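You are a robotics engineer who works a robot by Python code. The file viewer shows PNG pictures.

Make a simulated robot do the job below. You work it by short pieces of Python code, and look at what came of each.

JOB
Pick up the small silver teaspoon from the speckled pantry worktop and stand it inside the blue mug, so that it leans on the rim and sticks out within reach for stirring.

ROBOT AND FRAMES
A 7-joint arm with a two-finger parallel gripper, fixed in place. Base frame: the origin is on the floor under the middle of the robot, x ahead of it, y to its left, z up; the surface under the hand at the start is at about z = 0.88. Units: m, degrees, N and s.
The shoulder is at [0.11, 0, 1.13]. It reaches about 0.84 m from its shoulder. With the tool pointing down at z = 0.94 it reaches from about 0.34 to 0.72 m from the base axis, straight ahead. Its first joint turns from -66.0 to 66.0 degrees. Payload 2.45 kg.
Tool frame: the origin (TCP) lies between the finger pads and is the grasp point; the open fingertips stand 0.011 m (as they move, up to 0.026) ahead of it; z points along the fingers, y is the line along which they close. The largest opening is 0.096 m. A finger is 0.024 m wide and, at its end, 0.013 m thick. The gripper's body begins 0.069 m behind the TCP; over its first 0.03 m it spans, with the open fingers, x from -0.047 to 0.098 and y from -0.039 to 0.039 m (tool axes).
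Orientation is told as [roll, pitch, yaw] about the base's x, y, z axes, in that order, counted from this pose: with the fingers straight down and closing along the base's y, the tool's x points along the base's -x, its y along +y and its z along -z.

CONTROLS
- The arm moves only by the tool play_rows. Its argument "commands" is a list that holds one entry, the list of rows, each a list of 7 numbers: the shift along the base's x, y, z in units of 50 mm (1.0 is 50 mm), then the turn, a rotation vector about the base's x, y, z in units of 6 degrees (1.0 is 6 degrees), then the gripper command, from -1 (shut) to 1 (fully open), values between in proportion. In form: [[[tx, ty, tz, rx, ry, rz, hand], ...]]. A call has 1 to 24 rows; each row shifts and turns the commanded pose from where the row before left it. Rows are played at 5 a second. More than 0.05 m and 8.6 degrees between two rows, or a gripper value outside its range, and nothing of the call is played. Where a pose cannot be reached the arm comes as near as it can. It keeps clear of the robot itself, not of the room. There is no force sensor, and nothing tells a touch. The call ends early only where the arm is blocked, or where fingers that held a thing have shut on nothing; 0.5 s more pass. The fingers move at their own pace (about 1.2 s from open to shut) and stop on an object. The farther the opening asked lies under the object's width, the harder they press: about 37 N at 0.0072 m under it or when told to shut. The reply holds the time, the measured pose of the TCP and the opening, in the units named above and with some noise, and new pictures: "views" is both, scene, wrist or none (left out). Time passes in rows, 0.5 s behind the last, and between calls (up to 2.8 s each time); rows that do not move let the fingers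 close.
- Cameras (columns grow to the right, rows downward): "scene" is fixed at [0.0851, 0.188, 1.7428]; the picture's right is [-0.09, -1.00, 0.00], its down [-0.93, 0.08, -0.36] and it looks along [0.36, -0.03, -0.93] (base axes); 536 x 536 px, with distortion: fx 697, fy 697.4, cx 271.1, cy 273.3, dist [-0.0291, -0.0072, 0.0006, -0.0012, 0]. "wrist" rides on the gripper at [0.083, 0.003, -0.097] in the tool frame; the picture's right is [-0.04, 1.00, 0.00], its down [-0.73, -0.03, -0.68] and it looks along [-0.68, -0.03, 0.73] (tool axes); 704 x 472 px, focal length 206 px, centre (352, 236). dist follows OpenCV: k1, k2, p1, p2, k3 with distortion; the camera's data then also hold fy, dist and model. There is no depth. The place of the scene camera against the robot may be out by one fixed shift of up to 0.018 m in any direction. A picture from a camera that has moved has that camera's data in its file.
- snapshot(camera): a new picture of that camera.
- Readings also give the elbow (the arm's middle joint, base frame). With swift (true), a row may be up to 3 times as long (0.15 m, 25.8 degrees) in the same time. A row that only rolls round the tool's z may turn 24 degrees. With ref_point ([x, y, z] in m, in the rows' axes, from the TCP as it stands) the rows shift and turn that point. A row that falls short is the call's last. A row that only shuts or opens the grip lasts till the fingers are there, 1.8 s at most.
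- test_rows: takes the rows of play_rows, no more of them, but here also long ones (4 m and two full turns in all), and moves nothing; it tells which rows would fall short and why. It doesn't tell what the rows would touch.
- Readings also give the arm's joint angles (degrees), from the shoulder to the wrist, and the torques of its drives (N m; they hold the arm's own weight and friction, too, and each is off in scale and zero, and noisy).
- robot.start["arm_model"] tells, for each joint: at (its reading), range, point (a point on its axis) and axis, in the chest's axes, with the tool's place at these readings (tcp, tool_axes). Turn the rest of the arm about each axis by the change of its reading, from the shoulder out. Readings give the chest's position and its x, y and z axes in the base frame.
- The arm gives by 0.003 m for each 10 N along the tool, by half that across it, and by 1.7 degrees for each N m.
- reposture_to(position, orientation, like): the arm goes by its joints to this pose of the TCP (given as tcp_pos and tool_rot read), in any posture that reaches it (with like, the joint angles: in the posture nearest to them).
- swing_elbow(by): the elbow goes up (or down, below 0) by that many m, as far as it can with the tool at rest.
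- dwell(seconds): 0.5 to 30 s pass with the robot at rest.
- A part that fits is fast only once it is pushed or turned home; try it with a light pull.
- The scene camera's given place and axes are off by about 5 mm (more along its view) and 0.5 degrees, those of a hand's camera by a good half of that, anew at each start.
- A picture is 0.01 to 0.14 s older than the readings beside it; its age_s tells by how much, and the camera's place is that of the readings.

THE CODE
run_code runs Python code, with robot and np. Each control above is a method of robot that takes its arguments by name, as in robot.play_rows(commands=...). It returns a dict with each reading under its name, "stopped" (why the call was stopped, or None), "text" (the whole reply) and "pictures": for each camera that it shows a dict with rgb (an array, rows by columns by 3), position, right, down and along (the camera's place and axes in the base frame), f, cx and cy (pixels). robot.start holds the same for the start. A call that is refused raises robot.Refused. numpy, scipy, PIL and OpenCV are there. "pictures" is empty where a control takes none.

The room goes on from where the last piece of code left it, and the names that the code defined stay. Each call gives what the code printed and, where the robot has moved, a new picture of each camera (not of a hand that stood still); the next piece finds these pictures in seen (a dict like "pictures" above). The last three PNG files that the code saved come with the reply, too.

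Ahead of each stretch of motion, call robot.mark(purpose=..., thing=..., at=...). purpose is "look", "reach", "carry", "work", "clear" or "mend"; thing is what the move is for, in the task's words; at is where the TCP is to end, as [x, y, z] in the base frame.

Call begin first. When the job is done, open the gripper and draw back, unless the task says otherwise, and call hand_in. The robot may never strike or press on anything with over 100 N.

Request:
begin()

```text
The code runs in /workdir/runs/start0.
time: 0.0
tcp_pos: [0.3465, 0.0905, 1.2124]
tool_rot: [0.0, 0.0, 0.0]
gripper_width: 0.0961
joint angles: [-15.3, -12.9, 4.5, 112.4, 1.0, 80.4, 19.6]
joint torques: [-0.35, -3.49, -0.22, -4.78, 0.02, 0.02, 0.0]
elbow: [0.0645, -0.0126, 1.4527]
chest position: [0.1097, -0.0005, 1.1298]
chest axes: [[1.0, 0.0, 0.0], [0.0, 1.0, 0.0], [0.0, 0.0, 1.0]]
at 0 s; pictures: scene, wrist
```

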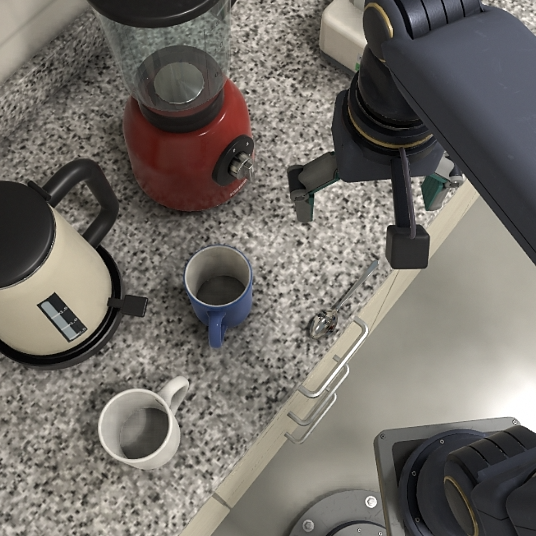

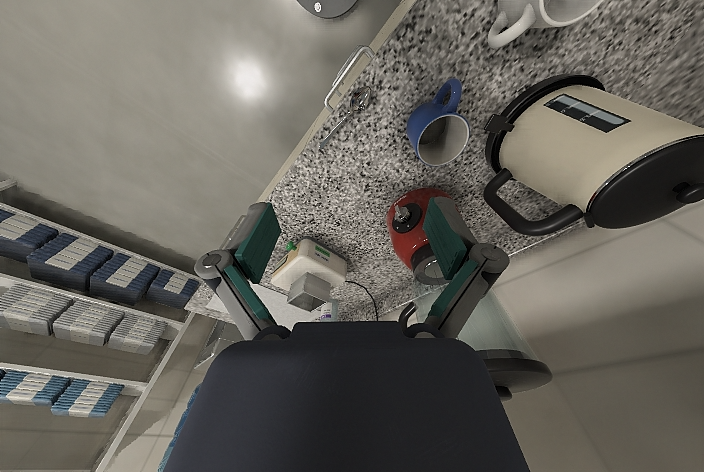

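```python
import cv2, json
from PIL import Image
s=robot.start
print(s.keys())
print(s['arm_model'])
for k,p in s['pictures'].items():
    print(k,{a:b for a,b in p.items() if a!='rgb'}, p['rgb'].shape)
P0=s['pictures']
def crop(img,box,sc,name):
    im=Image.fromarray(np.asarray(img).astype(np.uint8)).crop(box)
    im=im.resize((im.width*sc,im.height*sc),Image.BICUBIC); im.save(name)
crop(P0['scene']['rgb'],(290,240,400,350),9,'a.png')
crop(P0['scene']['rgb'],(165,230,285,360),8,'b.png')
crop(P0['wrist']['rgb'],(300,60,490,190),6,'c.png')
```

```text
dict_keys(['stopped', 'text', 'time', 'tcp_pos', 'tool_rot', 'gripper_width', 'joint angles', 'joint torques', 'elbow', 'chest position', 'chest axes', 'pictures', 'arm_model'])
{'at': [-15.34, -12.88, 4.55, 112.4, 1.03, 80.44, 19.6], 'range': [[-64.0, 64.0], [-84.0, 118.0], [-147.0, 147.0], [2.0, 147.0], [-164.0, 164.0], [-115.0, 115.0], [-172.0, 172.0]], 'point': [[0.0, 0.0, -0.116], [0.0, 0.0, 0.0], [-0.0208, -0.0057, 0.0943], [-0.0438, -0.0097, 0.3205], [0.0488, 0.0238, 0.3321], [0.2368, 0.0907, 0.2984], [0.2368, 0.0907, 0.2334]], 'axis': [[0.0, 0.0, -1.0], [-0.2645, 0.9644, 0.0], [-0.215, -0.059, 0.9748], [-0.3382, 0.9409, -0.0177], [0.929, 0.3308, -0.166], [-0.3355, 0.9421, 0.0001], [0.0, 0.0001, -1.0]], 'slides': [False, False, False, False, False, False, False], 'tcp': [0.2368, 0.0907, 0.0818], 'tool_axes': [[-1.0, 0.0, 0.0], [0.0, 1.0, 0.0001], [0.0, 0.0001, -1.0]]}
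scene {'position': array([0.0851, 0.188 , 1.7428]), 'right': array([-0.0851, -0.9964,  0.    ]), 'down': array([-0.9298,  0.0794, -0.3593]), 'along': array([ 0.358 , -0.0306, -0.9332]), 'f': 697.0, 'cx': 271.1, 'cy': 273.3, 'fy': 697.4, 'dist': array([-0.0291, -0.0072,  0.0006, -0.0012,  0.    ]), 'model': 'radial', 'age_s': 0.095} (536, 536, 3)
wrist {'position': array([0.265 , 0.0937, 1.3094]), 'right': array([ 4.060e-02,  9.992e-01, -4.000e-04]), 'down': array([ 0.7342, -0.0295,  0.6784]), 'along': array([ 0.6777, -0.0278, -0.7348]), 'f': 205.5, 'cx': 352.0, 'cy': 236.0, 'age_s': 0.037} (472, 704, 3)
at 0 s; pictures: a.png, b.png, c.png
```

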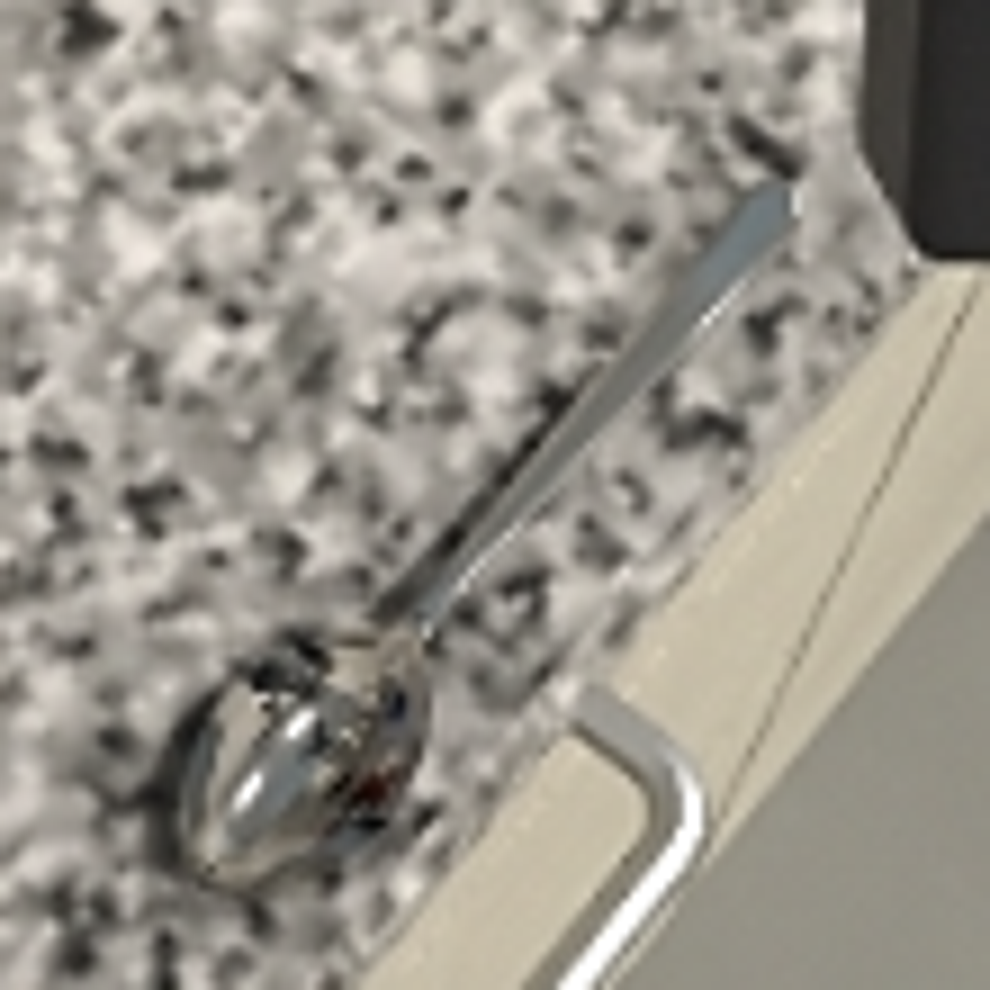

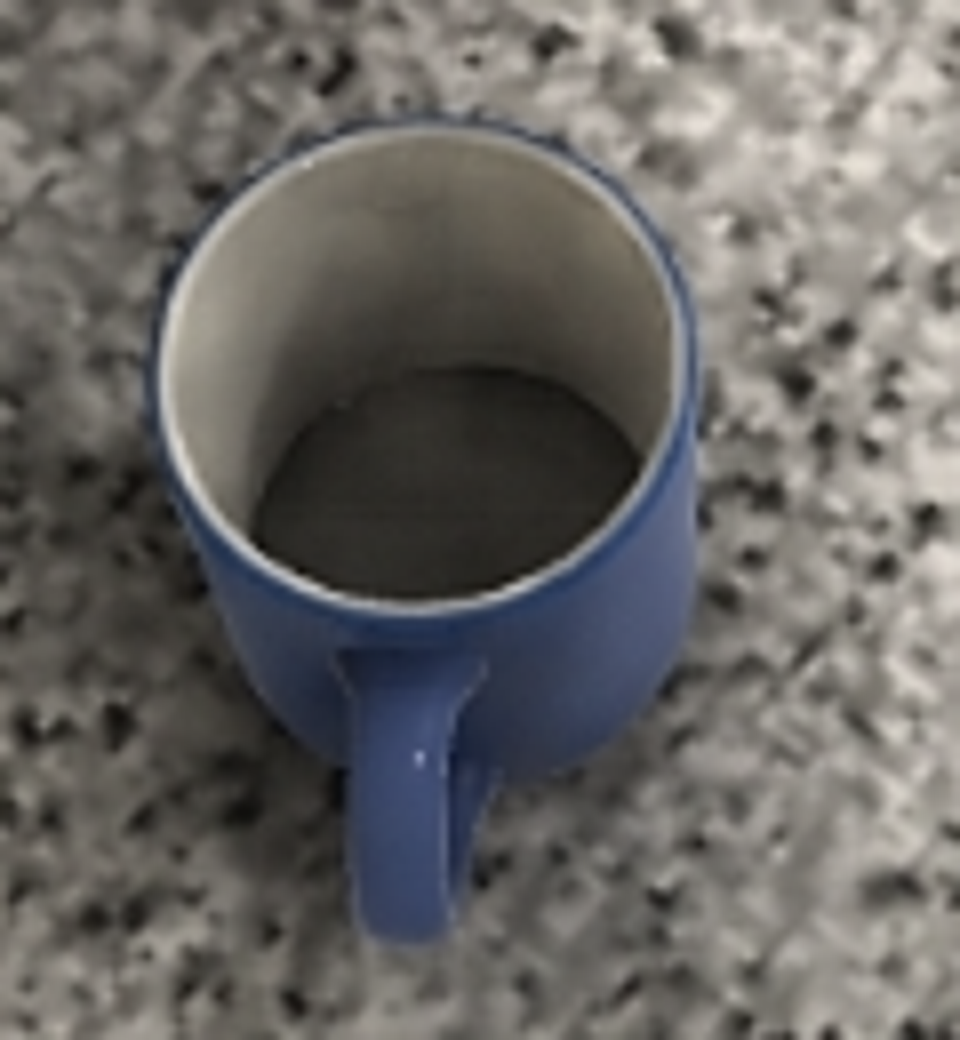

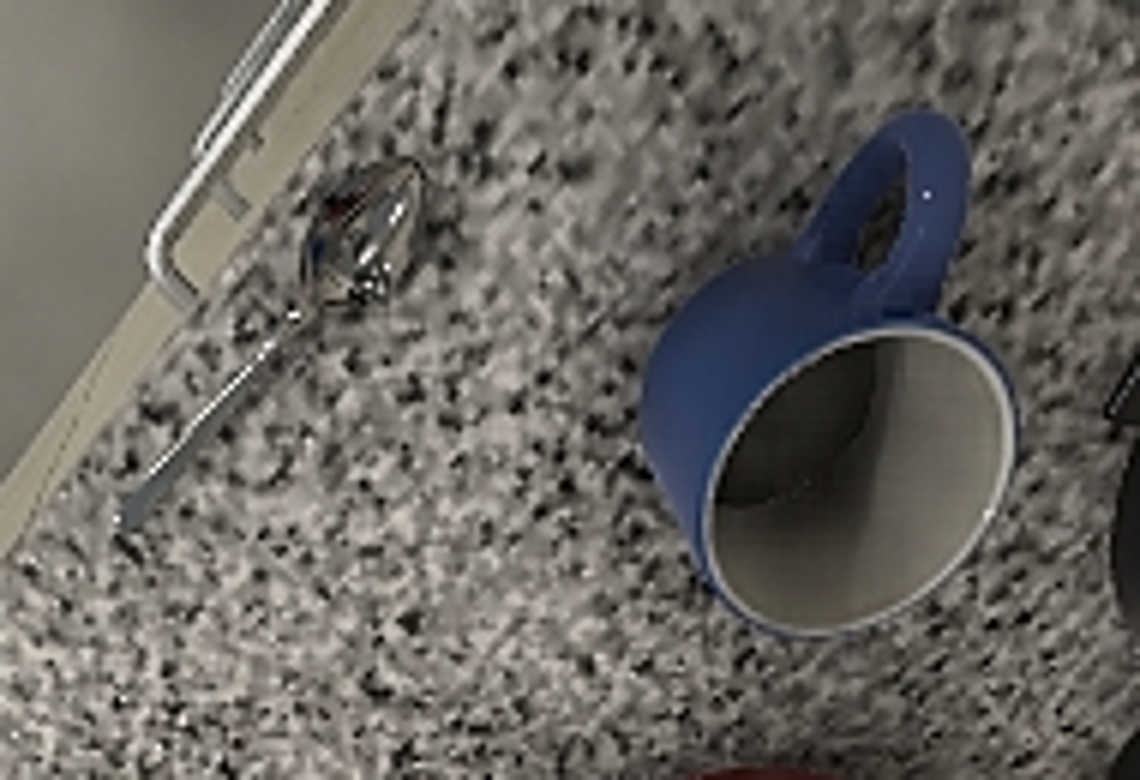

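```python
from scipy.spatial.transform import Rotation as Rot
from scipy.optimize import least_squares
def ray(p,u,v):
    if 'dist' in p:
        K=np.array([[p['f'],0,p['cx']],[0,p['fy'],p['cy']],[0,0,1]])
        x,y=cv2.undistortPoints(np.array([[[u,v]]],float),K,np.array(p['dist']))[0,0]
    else:
        x,y=(u-p['cx'])/p['f'],(v-p['cy'])/p['f']
    d=x*np.array(p['right'])+y*np.array(p['down'])+np.array(p['along'])
    return np.array(p['position']),d/np.linalg.norm(d)
def proj(p,X):
    X=np.atleast_2d(X)-np.array(p['position'])
    x=X@p['right']/(X@p['along']); y=X@p['down']/(X@p['along'])
    if 'dist' in p:
        k1,k2,p1,p2,k3=p['dist']; r2=x*x+y*y; rad=1+k1*r2+k2*r2*r2
        x,y=x*rad+2*p1*x*y+p2*(r2+2*x*x), y*rad+p1*(r2+2*y*y)+2*p2*x*y
    return np.c_[x*p['f']+p['cx'],y*p.get('fy',p['f'])+p['cy']]
def onz(p,u,v,z):
    o,d=ray(p,u,v); return o+d*(z-o[2])/d[2]
def tri(*obs):
    A=np.zeros((3,3));b=np.zeros(3);R=[]
    for p,u,v in obs:
        o,d=ray(p,u,v);M=np.eye(3)-np.outer(d,d);A+=M;b+=M@o;R.append((o,M))
    X=np.linalg.solve(A,b)
    return X,[round(float(np.linalg.norm(M@(X-o))),4) for o,M in R]
S,W=P0['scene'],P0['wrist']
def cp(box,sc,x,y): return box[0]+x/sc-0.5, box[1]+y/sc-0.5
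a=lambda x,y:cp((290,240),9,x,y); b=lambda x,y:cp((165,230),8,x,y); c=lambda x,y:cp((300,60),6,x,y)
np.set_printoptions(precision=4,suppress=True)
print('handle end',tri((S,*a(787,185)),(W,*c(120,530))))
print('bowl tip',tri((S,*a(200,880)),(W,*c(418,162))))
print('neck',tri((S,*a(412,630)),(W,*c(305,318))))
print('rim c',tri((S,*b(422,370)),(W,*c(860,480))))
print('mug handle',tri((S,*b(400,940)),(W,*c(925,112))))
for z in (0.87,0.88,0.89):
    print(z,onz(S,*a(787,185),z),onz(W,*c(120,530),z),onz(S,*a(200,880),z),onz(W,*c(418,162),z))
def ortho(p,z,x0,x1,y0,y1,res):
    xs=np.arange(x1,x0,-res); ys=np.arange(y1,y0,-res)
    Y,X=np.meshgrid(ys,xs)
    uv=proj(p,np.c_[X.ravel(),Y.ravel(),np.full(X.size,z)]).astype(np.float32)
    return cv2.remap(np.asarray(p['rgb']).astype(np.uint8),uv[:,0].reshape(X.shape),uv[:,1].reshape(X.shape),cv2.INTER_CUBIC)
o1=ortho(S,0.88,0.15,0.65,-0.1,0.4,0.0007);o2=ortho(W,0.88,0.15,0.65,-0.1,0.4,0.0007)
Image.fromarray(np.hstack([o1,o2])).save('a.png')
```

```text
handle end (array([0.3514, 0.0524, 1.0617]), [0.0007, 0.0007])
bowl tip (array([0.3117, 0.1184, 0.9233]), [0.0007, 0.0007])
neck (array([0.343 , 0.0874, 0.9307]), [0.0004, 0.0004])
rim c (array([0.3749, 0.2254, 0.9867]), [0.0024, 0.0024])
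mug handle (array([0.3042, 0.2362, 0.944 ]), [0.0003, 0.0003])
0.87 [0.4269 0.015  0.87  ] [0.4176 0.0195 0.87  ] [0.3269 0.1144 0.87  ] [0.3176 0.1213 0.87  ]
0.88 [0.423 0.017 0.88 ] [0.4141 0.0212 0.88  ] [0.3242 0.1153 0.88  ] [0.3164 0.1207 0.88  ]
0.89 [0.419 0.019 0.89 ] [0.4107 0.0229 0.89  ] [0.3214 0.1161 0.89  ] [0.3152 0.12   0.89  ]
at 0 s; pictures: a.png
```

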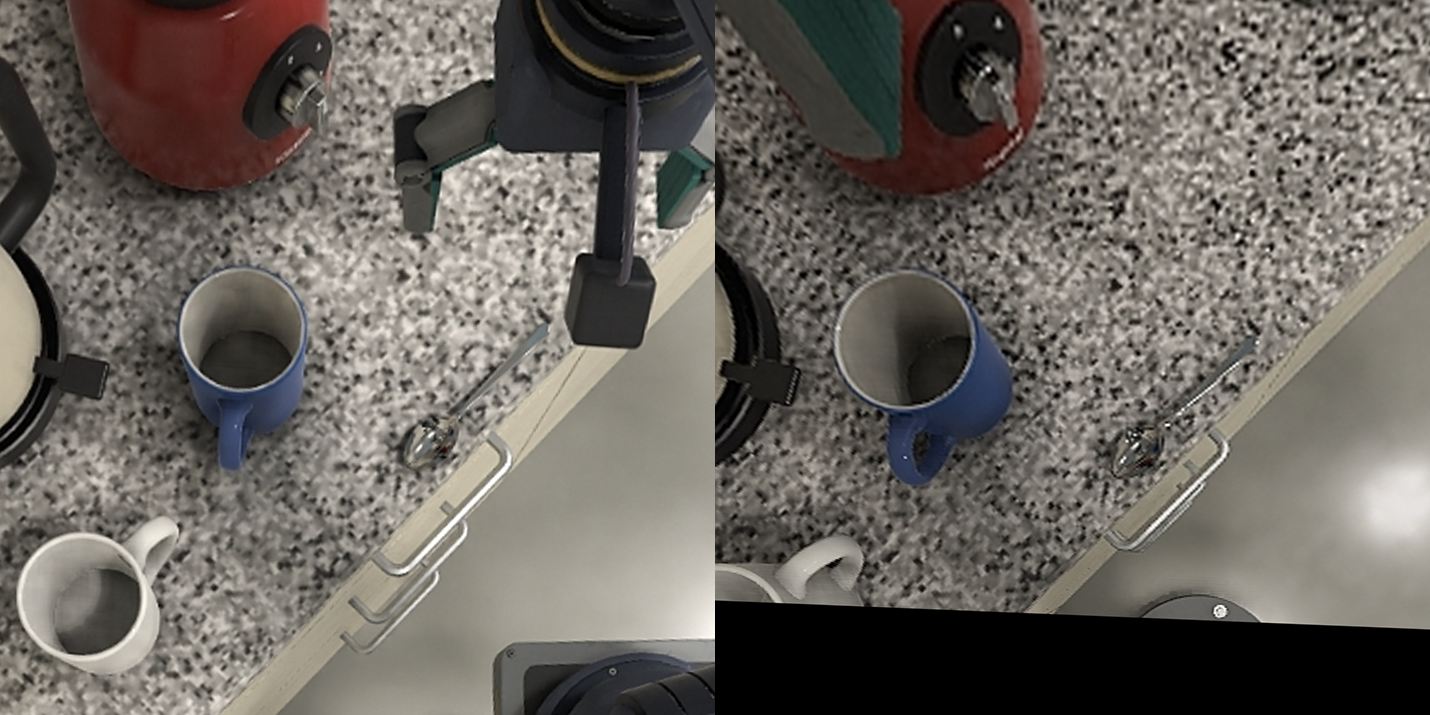

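```python
R0=np.array([[-1,0,0],[0,1,0],[0,0,-1.]])
def Rtool(rpy): return Rot.from_euler('xyz',rpy,degrees=True).as_matrix()@R0
def rpy_of(R): return Rot.from_matrix(R@R0.T).as_euler('xyz',degrees=True)
def rows_path(poses):
    # poses: list of (p,R,g); first is the present one
    rows=[]
    for (p0,Ra,_),(p1,Rb,g) in zip(poses[:-1],poses[1:]):
        rv=Rot.from_matrix(Rb@Ra.T).as_rotvec(degrees=True)
        rows.append([*map(float,(np.array(p1)-p0)/0.05),*map(float,rv/6),float(g)])
    return rows
def ease(n):
    t=np.linspace(0,1,n+1); return 0.5*t+0.5*(3*t*t-2*t**3)
def line(p0,Ra,g0,p1,Rb,g1,n):
    rv=Rot.from_matrix(Rb@Ra.T).as_rotvec()
    return [(np.array(p0)+(np.array(p1)-p0)*t,Rot.from_rotvec(rv*t).as_matrix()@Ra,g0+(g1-g0)*t) for t in ease(n)]
gw=lambda w:2*w/0.096-1
Rg=Rtool([0,28,-45.5]);print(Rg)
u=np.array([0.3164-0.4141,0.1207-0.0212,0]);print(np.linalg.norm(u));u/=np.linalg.norm(u);print(u,np.degrees(np.arctan2(-u[1],-u[0])))
G=np.array([0.4141,0.0212,0.881])+0.022*u
pg=G-Rg@np.array([-0.012,0,0.026]);print(pg)
ppre=pg+np.array([0,0,0.10])-0.02*u
p0=np.array(s['tcp_pos'])
Rp=Rtool([0,-38,-45.5]); pp=np.array([0.39,0.21,1.01])
rows=rows_path([(p0,R0,1),(ppre,Rg,0),(pg,Rg,0),(pg+[0,0,0.08],Rg,0),(pp+[-0.01,0.0,0.12],Rp,0),(pp,Rp,0)])
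r=robot.test_rows(commands=[rows]);print(r['text'])
crop(W['rgb'],(180,180,320,340),6,'a.png');crop(S['rgb'],(270,120,470,280),5,'b.png')
```

```text
[[-0.6189  0.7133 -0.3291]
 [ 0.6298  0.7009  0.3349]
 [ 0.4695  0.     -0.8829]]
0.139447266018377
[-0.7006  0.7135  0.    ] -45.52296926498632
[0.3998 0.0357 0.9096]
every row is in reach
at 0 s; pictures: scene, wrist, a.png, b.png
```

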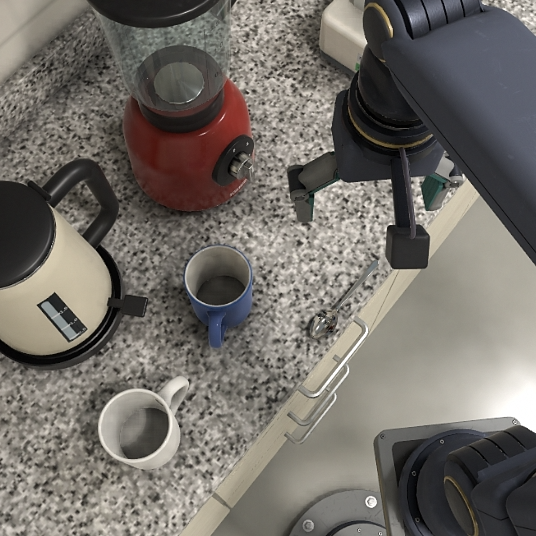

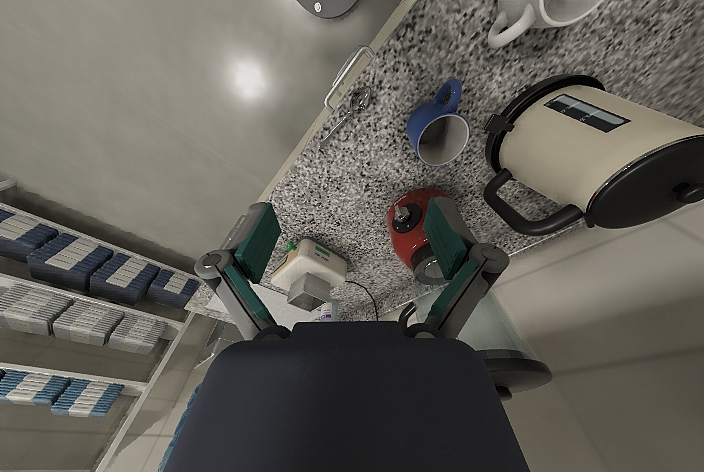

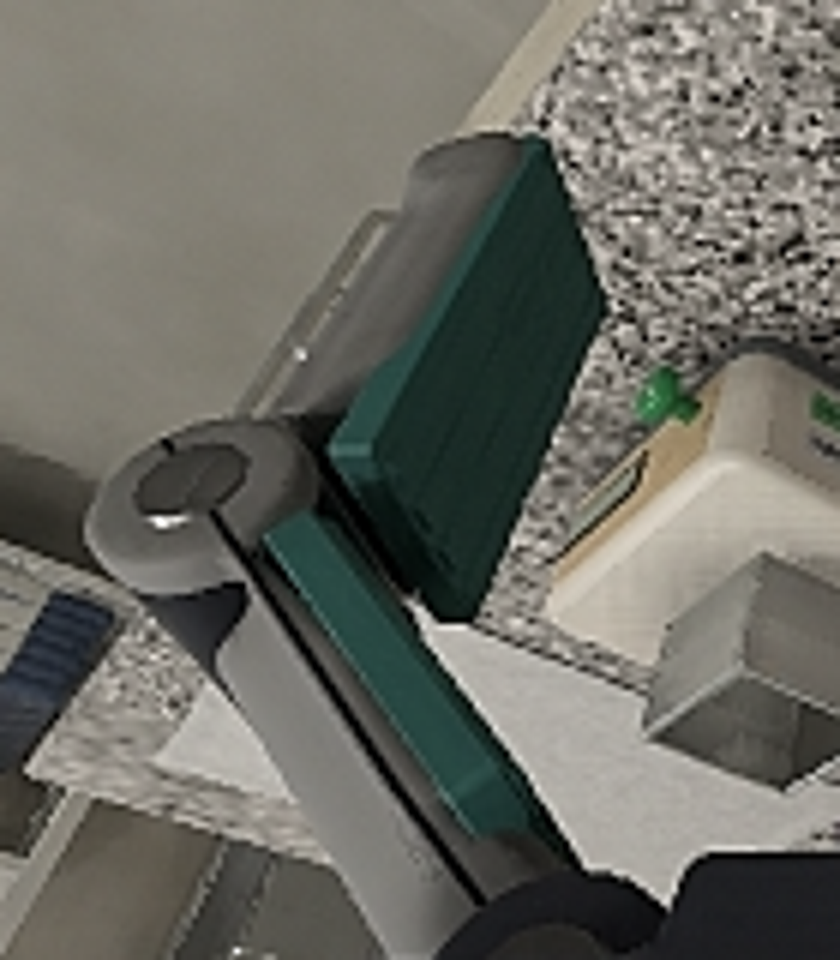

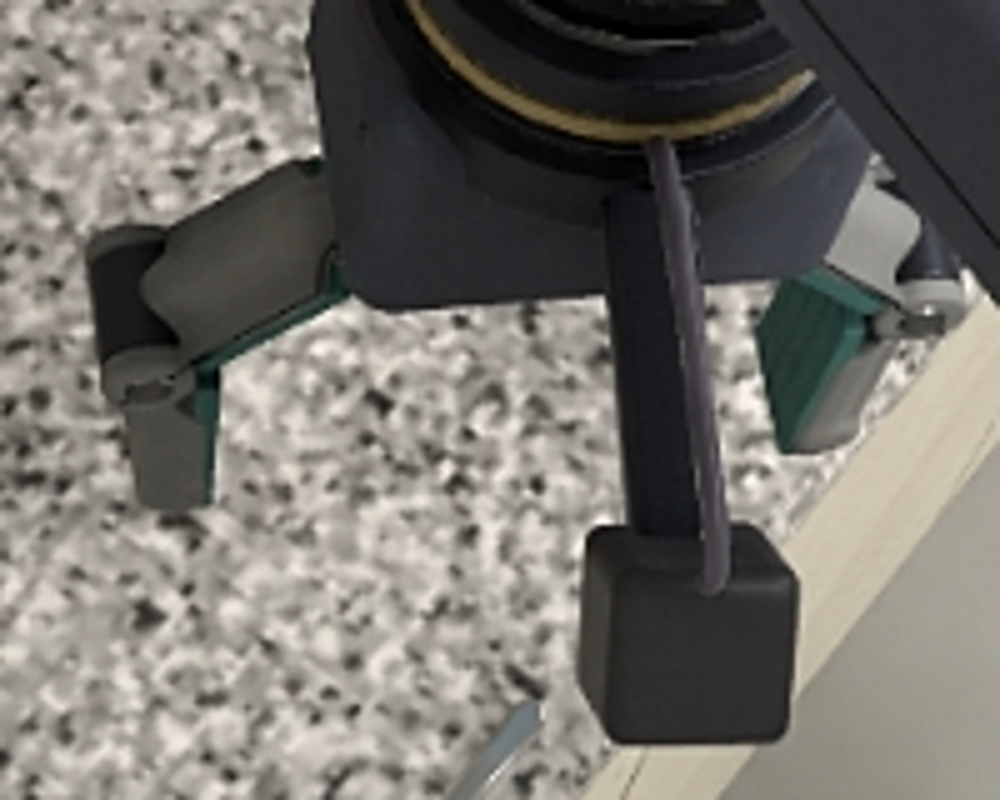

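```python
hist=[dict(p=np.array(s['tcp_pos']),R=Rtool(s['tool_rot']),w=s['gripper_width'],pics=P0)]
cur=dict(p=np.array(s['tcp_pos']),R=R0.copy(),g=1.0)
def play(poses,views='both'):
    r=robot.play_rows(commands=[rows_path(poses)],views=views)
    cur.update(p=np.array(poses[-1][0]),R=poses[-1][1],g=poses[-1][2])
    print(r['text']); print('stopped',r['stopped'],'cmd',cur['p'],rpy_of(cur['R']))
    hist.append(dict(p=np.array(r['tcp_pos']),R=Rtool(r['tool_rot']),w=r['gripper_width'],pics=r['pictures'],r=r))
    return r
robot.mark(purpose='reach',thing='small silver teaspoon',at=[float(x) for x in pg])
r=play(line(cur['p'],cur['R'],1.0,ppre,Rg,gw(0.030),11))
```

```text
time: 2.6
tcp_pos: [0.4149, 0.0212, 1.0093]
tool_rot: [0.2, 28.1, -45.4]
gripper_width: 0.0298
joint angles: [1.3, 25.9, -8.0, 113.9, 21.9, 65.6, 22.8]
joint torques: [-0.21, -8.5, -0.38, -2.77, 0.31, 0.57, -0.01]
elbow: [0.2768, -0.0069, 1.4054]
joints allow a turn about the tool's z of: [190.0, -280.0]
chest position: [0.1097, -0.0005, 1.1298]
chest axes: [[1.0, 0.0, 0.0], [0.0, 1.0, 0.0], [0.0, 0.0, 1.0]]
stopped None cmd [0.4138 0.0215 1.0096] [  0.   28.  -45.5]
at 3 s; pictures: scene, wrist
```

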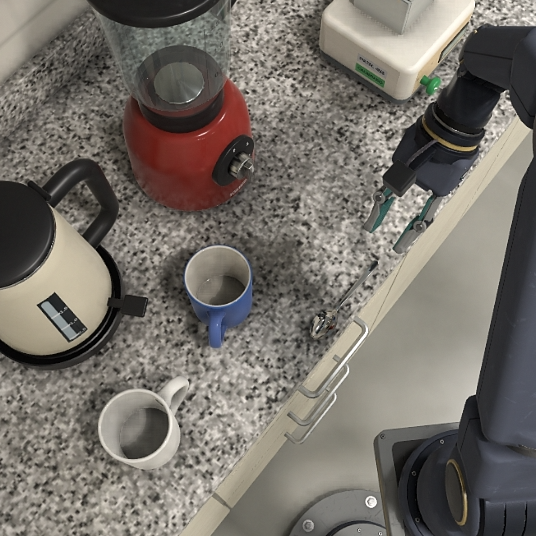

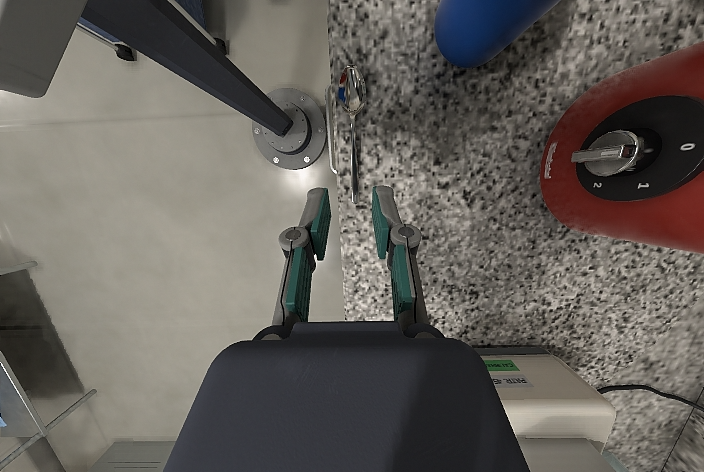

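```python
def avg_snap(cam,n=5):
    ims=[];ps=[];Rs=[]
    for i in range(n):
        q=robot.snapshot(camera=cam); p=q['pictures'][cam]; ims.append(np.asarray(p['rgb'],float)); ps.append(p)
    out=dict(ps[-1]); out['rgb']=np.mean(ims,0).round().astype(np.uint8)
    for k in ('position','right','down','along'): out[k]=np.mean([p[k] for p in ps],0)
    return out,q,ps
W1,q,ps=avg_snap('wrist');print(q['text']);print([p['position'] for p in ps],[p['along'] for p in ps], r['pictures']['wrist']['position'])
S1,_,_=avg_snap('scene')
crop(W1['rgb'],(290,50,420,270),5,'a.png')
crop(S1['rgb'],(290,170,450,350),6,'b.png')
oo=[ortho(p,0.88,0.27,0.6,-0.1,0.23,0.0006) for p in (S1,W,W1)]
Image.fromarray(np.hstack(oo)).save('c.png')
def camR(p): return np.c_[p['right'],p['down'],p['along']]
for h in hist:
    p=h['pics']['wrist'];print(h['R'].T@(p['position']-h['p']));print(h['R'].T@camR(p))
```

```text
taken
[array([0.3976, 0.0426, 1.1353]), array([0.3976, 0.0426, 1.1353]), array([0.3976, 0.0426, 1.1353]), array([0.3976, 0.0426, 1.1353]), array([0.3976, 0.0426, 1.1353])] [array([ 0.1572, -0.1969, -0.9678]), array([ 0.1572, -0.1969, -0.9678]), array([ 0.1572, -0.1969, -0.9678]), array([ 0.1572, -0.1969, -0.9678]), array([ 0.1572, -0.1969, -0.9678])] [0.3976 0.0426 1.1353]
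[ 0.0815  0.0032 -0.097 ]
[[-0.0406 -0.7342 -0.6777]
 [ 0.9992 -0.0295 -0.0278]
 [ 0.0004 -0.6784  0.7348]]
[ 0.0835  0.0031 -0.0982]
[[-0.0427 -0.7349 -0.6769]
 [ 0.9991 -0.0315 -0.0289]
 [-0.     -0.6775  0.7356]]
at 3 s; pictures: a.png, b.png, c.png
```

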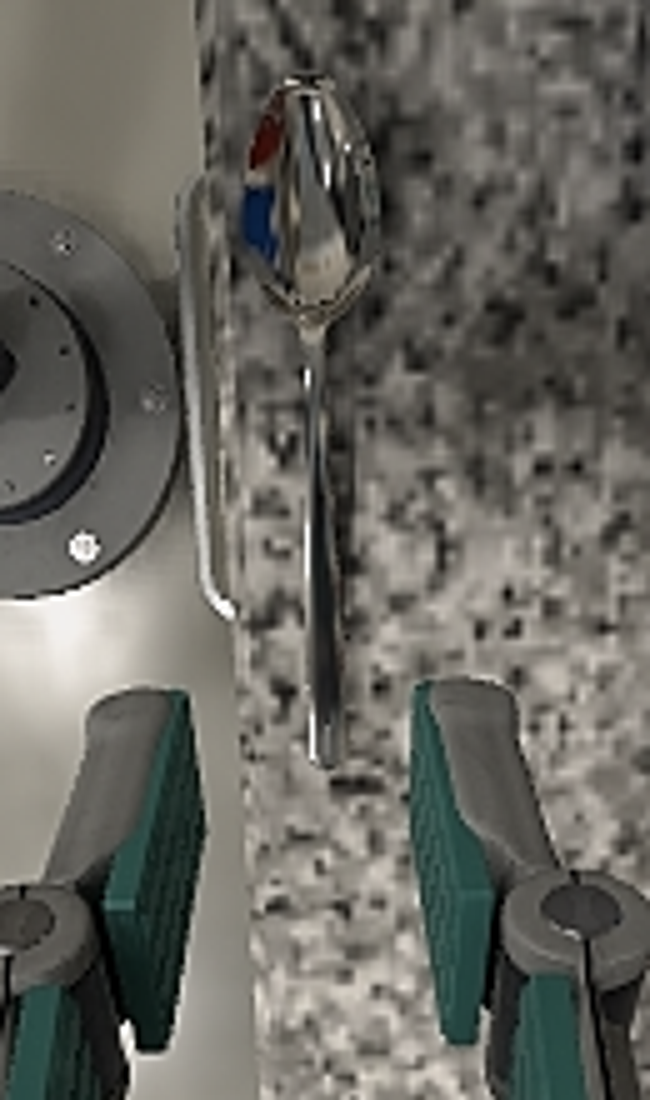

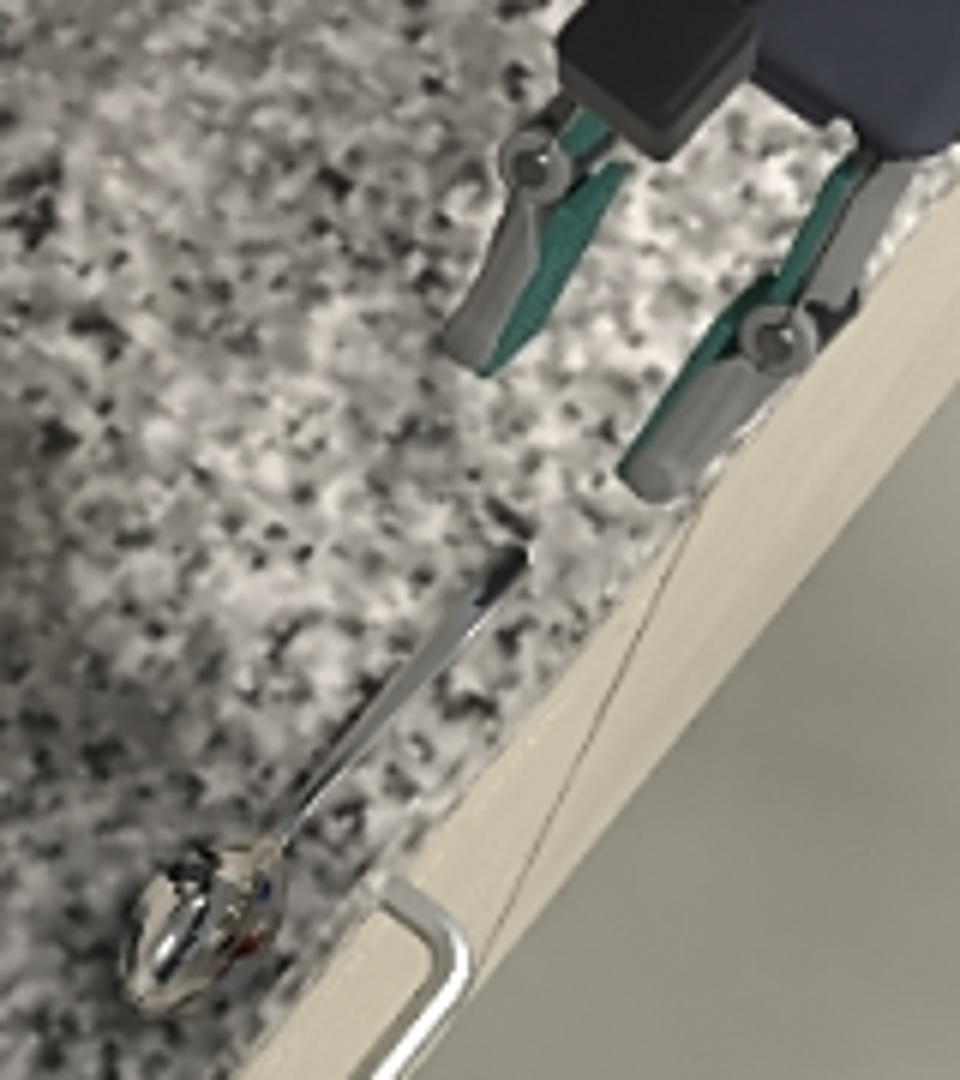

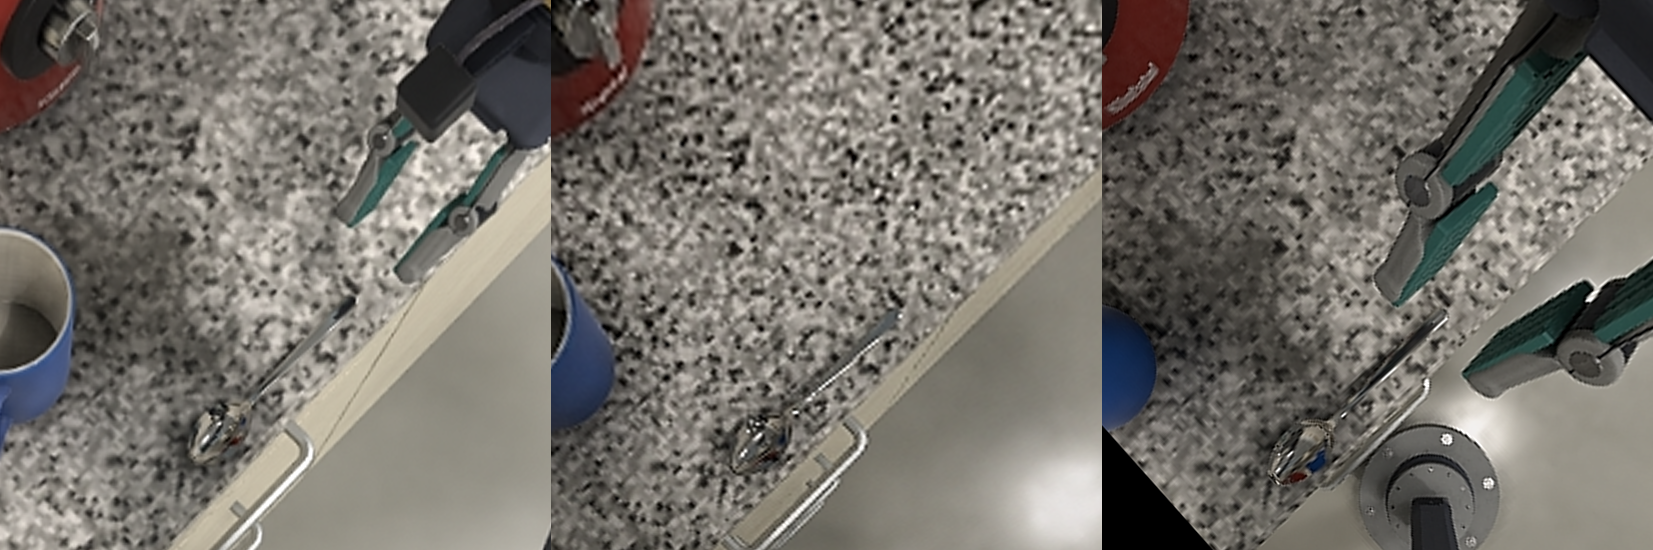

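```python
def gray(im):
    g=cv2.cvtColor(im,cv2.COLOR_RGB2GRAY).astype(np.float32)
    g=np.log(g+10); return cv2.GaussianBlur(g,(0,0),1.2)-cv2.GaussianBlur(g,(0,0),10)
def match(pa,pb,z,box=(0.15,0.75,-0.2,0.45),res=0.0007,hw=22,sr=32,step=24,thr=0.7):
    A=gray(ortho(pa,z,*box,res));B=gray(ortho(pb,z,*box,res));out=[]
    for i in range(hw+sr,A.shape[0]-hw-sr,step):
        for j in range(hw+sr,A.shape[1]-hw-sr,step):
            t=A[i-hw:i+hw+1,j-hw:j+hw+1]
            sub=[t[a:a+15,b:b+15].std() for a in (0,15,30) for b in (0,15,30)]
            if min(sub)<0.07: continue
            m=cv2.matchTemplate(B[i-hw-sr:i+hw+sr+1,j-hw-sr:j+hw+sr+1],t,cv2.TM_CCOEFF_NORMED)
            _,mx,_,(x,y)=cv2.minMaxLoc(m)
            if mx<thr or not(0<x<2*sr and 0<y<2*sr): continue
            dx=0.5*(m[y,x-1]-m[y,x+1])/(m[y,x-1]-2*mx+m[y,x+1]);dy=0.5*(m[y-1,x]-m[y+1,x])/(m[y-1,x]-2*mx+m[y+1,x])
            Xa=np.array([box[1]-i*res,box[3]-j*res,z]);Xb=Xa-np.array([y+dy-sr,x+dx-sr,0])*res
            out.append(np.r_[proj(pa,Xa)[0],proj(pb,Xb)[0]])
    return np.array(out)
def onzv(p,uv,z):
    if 'dist' in p:
        K=np.array([[p['f'],0,p['cx']],[0,p['fy'],p['cy']],[0,0,1]])
        xy=cv2.undistortPoints(np.ascontiguousarray(uv,float)[:,None],K,np.array(p['dist']))[:,0]
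    else: xy=(uv-[p['cx'],p['cy']])/p['f']
    d=np.c_[xy,np.ones(len(xy))]@camR(p).T
    return p['position']+d*((z-p['position'][2])/d[:,2])[:,None]
def adj(p,e):
    q=dict(p);R=camR(p);q['position']=p['position']+R@e[:3];R=R@Rot.from_rotvec(e[3:6]).as_matrix()
    q['right'],q['down'],q['along']=R.T;return q
views={'S':S,'W0':W,'W1':W1}
M={('S','W0'):match(S,W,0.88),('S','W1'):match(S,W1,0.88),('W0','W1'):match(W,W1,0.88)}
print({k:len(v) for k,v in M.items()})
def cams(x):
    out={'S':adj(views['S'],x[1:7])}
    for i,k in enumerate([k for k in views if k!='S']):
        out[k]=adj(views[k],x[7:13]+x[13+6*i:19+6*i])
    return out
def resid(x):
    C=cams(x);rs=[]
    for (ka,kb),m in M.items():
        rs.append(((onzv(C[ka],m[:,:2],x[0])-onzv(C[kb],m[:,2:],x[0]))[:,:2]/0.0004).ravel())
    rs=[np.sign(q)*np.sqrt(4*np.log1p(q*q/4)) for q in rs]
    rs+= [x[1:4]/0.009,x[4:7]/np.radians(0.5),x[7:10]/0.003,x[10:13]/np.radians(0.3)]
    for i in range(len(views)-1): rs+=[x[13+6*i:16+6*i]/0.0005,x[16+6*i:19+6*i]/np.radians(0.08)]
    return np.concatenate(rs)
def solve():
    x0=np.zeros(13+6*(len(views)-1));x0[0]=0.88
    so=least_squares(resid,x0,x_scale=0.003)
    sd=np.sqrt(np.diag(np.linalg.inv(so.jac.T@so.jac)))
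    print('z',so.x[0],sd[0],'rms',np.sqrt(np.mean(so.fun**2)));print('scene',so.x[1:7],sd[1:7]);print('wrist',so.x[7:13],sd[7:13]);print(so.x[13:].reshape(-1,6))
    return so.x
x=solve();C=cams(x)
d=lambda x,y:cp((290,50),5,x,y)
print('handle end',tri((C['S'],*a(787,185)),(C['W0'],*c(120,530)),(C['W1'],*d(326,768))))
print('bowl tip',tri((C['S'],*a(200,880)),(C['W0'],*c(418,162)),(C['W1'],*d(305,72))))
print('neck',tri((C['S'],*a(412,630)),(C['W0'],*c(305,318)),(C['W1'],*d(313,335))))
```

```text
{('S', 'W0'): 234, ('S', 'W1'): 142, ('W0', 'W1'): 267}
z 0.8887258269468555 0.0027995042584119637 rms 1.169631562210112
scene [-0.0089 -0.0001  0.0172 -0.0027  0.0099  0.0137] [0.0022 0.0016 0.0035 0.0015 0.0015 0.0029]
wrist [-0.002   0.0003 -0.0013 -0.0055  0.0034 -0.0038] [0.0018 0.0016 0.0022 0.0012 0.0017 0.0027]
[[ 0.0002 -0.0002  0.0004 -0.0008  0.0013  0.0004]
 [-0.0003  0.0002 -0.0004  0.0004 -0.001  -0.0007]]
handle end (array([0.412 , 0.0229, 0.8954]), [0.0003, 0.0003, 0.0002])
bowl tip (array([0.3167, 0.1191, 0.9   ]), [0.0009, 0.0011, 0.0002])
neck (array([0.3501, 0.0862, 0.9025]), [0.0009, 0.0012, 0.0004])
at 3 s; pictures: none, as the robot has not moved
```

```python
def tiles(lst,sc,name,ncol=None):
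    ims=[np.asarray(Image.fromarray(np.asarray(im).astype(np.uint8)).crop(bx).resize(((bx[2]-bx[0])*sc,(bx[3]-bx[1])*sc),Image.BICUBIC)) for im,bx in lst]
    Image.fromarray(np.hstack(ims)).save(name)
tiles([(W['rgb'],(240,190,290,250)),(W['rgb'],(410,190,460,250))],12,'a.png')
tiles([(W1['rgb'],(300,175,400,235))],12,'b.png')
for h,p in ((hist[0],W),(hist[1],W1),(hist[0],S),(hist[1],S1)):
    zt=0.011 if h['w']>0.09 else 0.0245
    pts=np.array([[sx*0.012,sy*h['w']/2,zt] for sy in(-1,1) for sx in (1,-1)])
    print(proj(p,h['p']+pts@h['R'].T).round(1).tolist())
for (ka,kb),m in M.items():
    e=(onzv(C[ka],m[:,:2],x[0])-onzv(C[kb],m[:,2:],x[0]))[:,:2];print(ka,kb,np.median(np.abs(e),0))
```

```text
[[274.3, 202.7], [284.5, 231.6], [430.3, 197.3], [422.7, 227.4]]
[[330.0, 191.6], [333.7, 219.6], [374.1, 190.0], [373.2, 218.3]]
[[414.8, 216.5], [410.4, 191.7], [303.9, 225.0], [301.0, 200.0]]
[[386.7, 251.1], [395.9, 242.4], [366.5, 235.9], [376.1, 227.5]]
S W0 [0.0001 0.0001]
S W1 [0.0001 0.0001]
W0 W1 [0.0001 0.0001]
at 3 s; pictures: a.png, b.png
```

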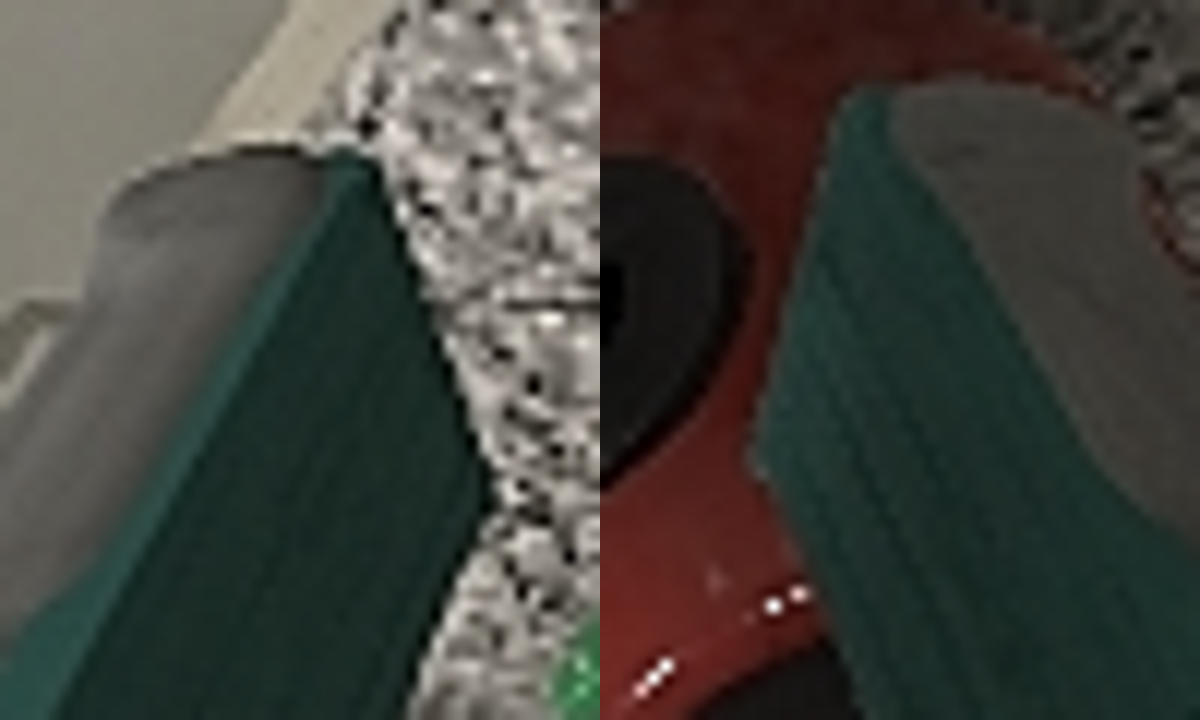

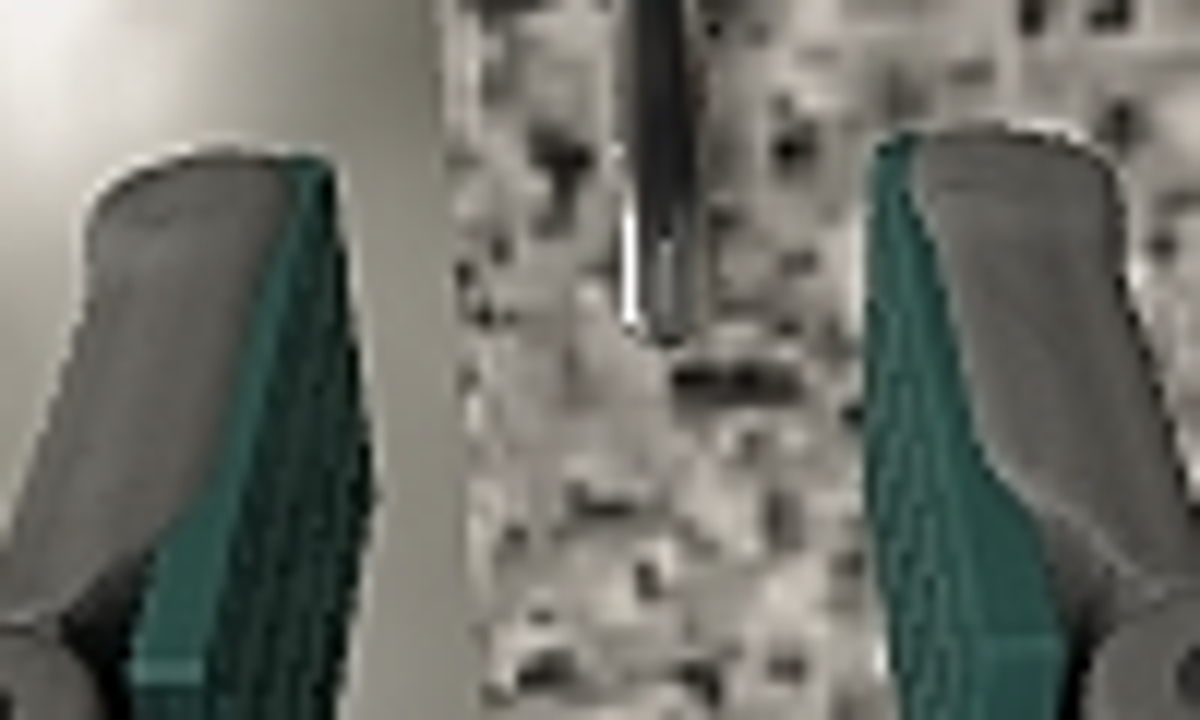

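```python
# tool poses unknown (priors: readings, command, given camera pose); wrist mount unknown
TV={'W0':dict(p=hist[0]['p'],R=hist[0]['R'],w=0.096,pic=W,zi=0),'W1':dict(p=(hist[1]['p']+ppre)/2,R=Rtool([0.1,28.05,-45.45]),w=0.030,pic=W1,zi=1)}
mp=np.array([0.0826,0.0031,-0.0974]);mR=Rot.from_matrix([h['R'].T@camR(h['pics']['wrist']) for h in hist]).mean().as_matrix()
FO=[('W0','W0',1,-1,271.0,202.7),('W0','W0',-1,-1,281.0,231.2),('W0','W0',1,1,429.5,197.4),('W0','W0',-1,1,421.8,228.0),
    ('W1','W1',1,-1,327.4,188.1),('W1','W1',-1,-1,331.0,215.3),('W1','W1',1,1,372.2,186.6),('W1','W1',-1,1,371.6,214.5),
    ('S','W0',1,-1,426.1,209.9),('S','W0',-1,-1,420.5,185.1),('S','W0',1,1,311.9,220.1),
    ('S','W1',1,1,370.8,232.3),('S','W1',-1,1,380,223.7),('S','W1',1,-1,392.3,248.2)]
def wcam(x,p,R,pic):
    q=dict(pic);q['cx']=351.5;q['cy']=235.5;q['position']=p+R@(mp+x[7:10])
    q['right'],q['down'],q['along']=(R@mR@Rot.from_rotvec(x[10:13]).as_matrix()).T;return q
N0=18
def cams(x):
    out={'S':adj(S,x[1:7])};T={}
    for i,(k,t) in enumerate(TV.items()):
        e=x[N0+6*i:N0+6+6*i];p=t['p']+e[:3];R=Rot.from_rotvec(e[3:]).as_matrix()@t['R'];T[k]=(p,R)
        out[k]=wcam(x,p,R,t['pic'])
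    return out,T
def fres(x,C,T):
    o=[]
    for ck,tk,sx,sy,uu,vv in FO:
        p,R=T[tk];zt=[0.011,0.025][TV[tk]['zi']]+x[13+TV[tk]['zi']]
        o.append(proj(C[ck],p+R@[sx*(0.012+x[15]),sy*(TV[tk]['w']/2+x[16])+x[17],zt])[0]-[uu,vv])
    return np.array(o)
def resid(x):
    C,T=cams(x);rs=[]
    for (ka,kb),m in M.items():
        rs.append(((onzv(C[ka],m[:,:2],x[0])-onzv(C[kb],m[:,2:],x[0]))[:,:2]/0.0004).ravel())
    rs=[np.sign(q)*np.sqrt(np.log1p(q*q)) for q in rs]
    rs+= [fres(x,C,T).ravel()/0.5,x[1:4]/0.01,x[4:7]/np.radians(0.5),x[7:10]/0.003,x[10:13]/np.radians(0.3),x[13:18]/[0.0004,0.001,0.0005,0.0005,0.0003]]
    for i in range(len(TV)): rs+=[x[N0+6*i:N0+3+6*i]/0.0005,x[N0+3+6*i:N0+6+6*i]/np.radians(0.1)]
    return np.concatenate(rs)
def solve(xi=None):
    x0=np.zeros(N0+6*len(TV));x0[0]=0.888;x0[1:7]=[-0.0089,-0.0001,0.0172,-0.0027,0.0099,0.0137]
    if xi is not None:x0[:len(xi)]=xi
    so=least_squares(resid,x0,x_scale=0.003)
    sd=np.sqrt(np.diag(np.linalg.inv(so.jac.T@so.jac)))
    print('z',so.x[0],sd[0],'rms',np.sqrt(np.mean(so.fun**2)));print('scene',so.x[1:7],sd[1:7]);print('wrist',so.x[7:13],sd[7:13]);print('fing',so.x[13:18],sd[13:18]);print(so.x[N0:].reshape(-1,6))
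    return so.x
x=solve();C,T=cams(x);print(fres(x,C,T).round(1).tolist())
print('handle end',tri((C['S'],*a(787,185)),(C['W0'],*c(120,530)),(C['W1'],*d(326,768))))
print('bowl tip',tri((C['S'],*a(200,880)),(C['W0'],*c(418,162)),(C['W1'],*d(305,72))))
print('neck',tri((C['S'],*a(412,630)),(C['W0'],*c(305,318)),(C['W1'],*d(313,335))))
print('rim c',tri((C['S'],*b(422,370)),(C['W0'],*c(860,480))))
```

```text
z 0.8795888615185062 0.0010090611580518495 rms 0.6903063568945962
scene [-0.0127  0.0023  0.0139 -0.0006  0.0099  0.0122] [0.0011 0.001  0.002  0.0011 0.0012 0.0022]
wrist [-0.0018  0.0008  0.0023 -0.004   0.0031 -0.0051] [0.0004 0.0004 0.0006 0.0014 0.0016 0.0019]
fing [-0.0003  0.0013 -0.0003  0.0002  0.    ] [0.0004 0.0005 0.0001 0.0002 0.0003]
[[-0.0001  0.     -0.0003 -0.0005 -0.0007  0.0011]
 [ 0.0001 -0.0001  0.0003  0.0004  0.0001 -0.0003]]
[[-0.1, -0.1], [0.2, -0.0], [0.1, 0.5], [0.1, -0.5], [-0.5, -0.2], [-0.4, 0.7], [0.4, -0.1], [-0.1, 0.4], [-0.8, 0.0], [-0.1, 0.2], [0.2, -0.1], [0.2, 0.4], [0.1, 0.6], [-0.3, -0.1]]
handle end (array([0.4155, 0.0242, 0.8861]), [0.0004, 0.0003, 0.0002])
bowl tip (array([0.3185, 0.1218, 0.891 ]), [0.0009, 0.0012, 0.0002])
neck (array([0.3525, 0.0884, 0.8936]), [0.0008, 0.0012, 0.0004])
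rim c (array([0.378 , 0.2298, 0.9772]), [0.0011, 0.0011])
at 3 s; pictures: none, as the robot has not moved
```

```python
th=np.linspace(0,2*np.pi,720)
def circ(cx,cy,z,r): return np.c_[cx+r*np.cos(th),cy+r*np.sin(th),np.full(th.size,z)]
def cd(cam,X,pts): 
    uv=proj(cam,X);return [np.min(np.linalg.norm(uv-np.array(q),axis=1)) for q in pts]
# white/blue border on top of the rim
rS=[b(*q) for q in [(160,370),(430,124),(686,360),(415,615),(235,205),(615,195),(230,545),(610,540)]]
rW=[c(*q) for q in [(704,530),(900,325),(1014,430),(810,636),(770,390),(950,570)]]
fS=[b(*q) for q in [(252,525),(300,435),(380,380),(470,366),(560,385),(635,450)]]
fW=[c(*q) for q in [(730,505),(790,490),(845,445),(872,395),(878,350)]]
def f(y): return np.r_[cd(C['S'],circ(*y[:4]),rS),cd(C['W0'],circ(*y[:4]),rW),cd(C['S'],circ(*y[:2],*y[4:]),fS),cd(C['W0'],circ(*y[:2],*y[4:]),fW)]
so=least_squares(f,[0.378,0.23,0.977,0.038,0.89,0.033],x_scale=0.003,diff_step=1e-4);mug=so.x;print(mug,so.fun.round(1))
def over(pic,cam,box,sc,curves,name=None):
    im=np.array(Image.fromarray(np.asarray(pic['rgb']).astype(np.uint8)).crop(box).resize(((box[2]-box[0])*sc,(box[3]-box[1])*sc),Image.BICUBIC))
    for X in curves:
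        uv=(proj(cam,X)+0.5-box[:2])*sc;cv2.polylines(im,[uv.round().astype(np.int32)],False,(255,0,0),1)
    if name:Image.fromarray(im).save(name)
    return im
cv=[circ(*mug[:4]),circ(*mug[:2],*mug[4:]),circ(*mug[:2],0.88,0.036)]
over(S1,C['S'],(165,230,285,360),7,cv,'a.png');over(W,C['W0'],(390,70,490,180),8,cv,'b.png')
E=np.array([0.4155,0.0242,0.8861]);B=np.array([0.3185,0.1218,0.891]);u=(B-E)*[1,1,0];L=np.linalg.norm(u);u/=L;v=np.array([u[1],-u[0],0]);print(L,u,v)
def strip(cam,img,z,res=0.00015):
    A,Bv=np.meshgrid(np.arange(-0.015,0.155,res),np.arange(-0.022,0.022,res))
    X=E*[1,1,0]+A.ravel()[:,None]*u+Bv.ravel()[:,None]*v+[0,0,z];uv=proj(cam,X).astype(np.float32)
    im=cv2.remap(np.asarray(img).astype(np.uint8),uv[:,0].reshape(A.shape),uv[:,1].reshape(A.shape),cv2.INTER_CUBIC)
    for k in range(15):cv2.circle(im,(int((0.015+k*0.01)/res),int(0.022/res)),2,(255,0,0),-1)
    return im
Image.fromarray(np.vstack([strip(C['S'],S1['rgb'],0.887),strip(C['W0'],W['rgb'],0.887),strip(C['W1'],W1['rgb'],0.887)])).save('c.png')
```

```text
[0.3807 0.23   0.9752 0.038  0.8852 0.0343] [0.2 0.1 0.1 0.1 0.3 0.3 0.3 0.2 0.1 0.1 0.1 0.2 0.6 0.5 0.1 0.2 0.3 0.1
 0.2 0.2 0.2 0.5 0.2 0.1 0. ]
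0.1376036336729521 [-0.7049  0.7093  0.    ] [0.7093 0.7049 0.    ]
at 3 s; pictures: a.png, b.png, c.png
```

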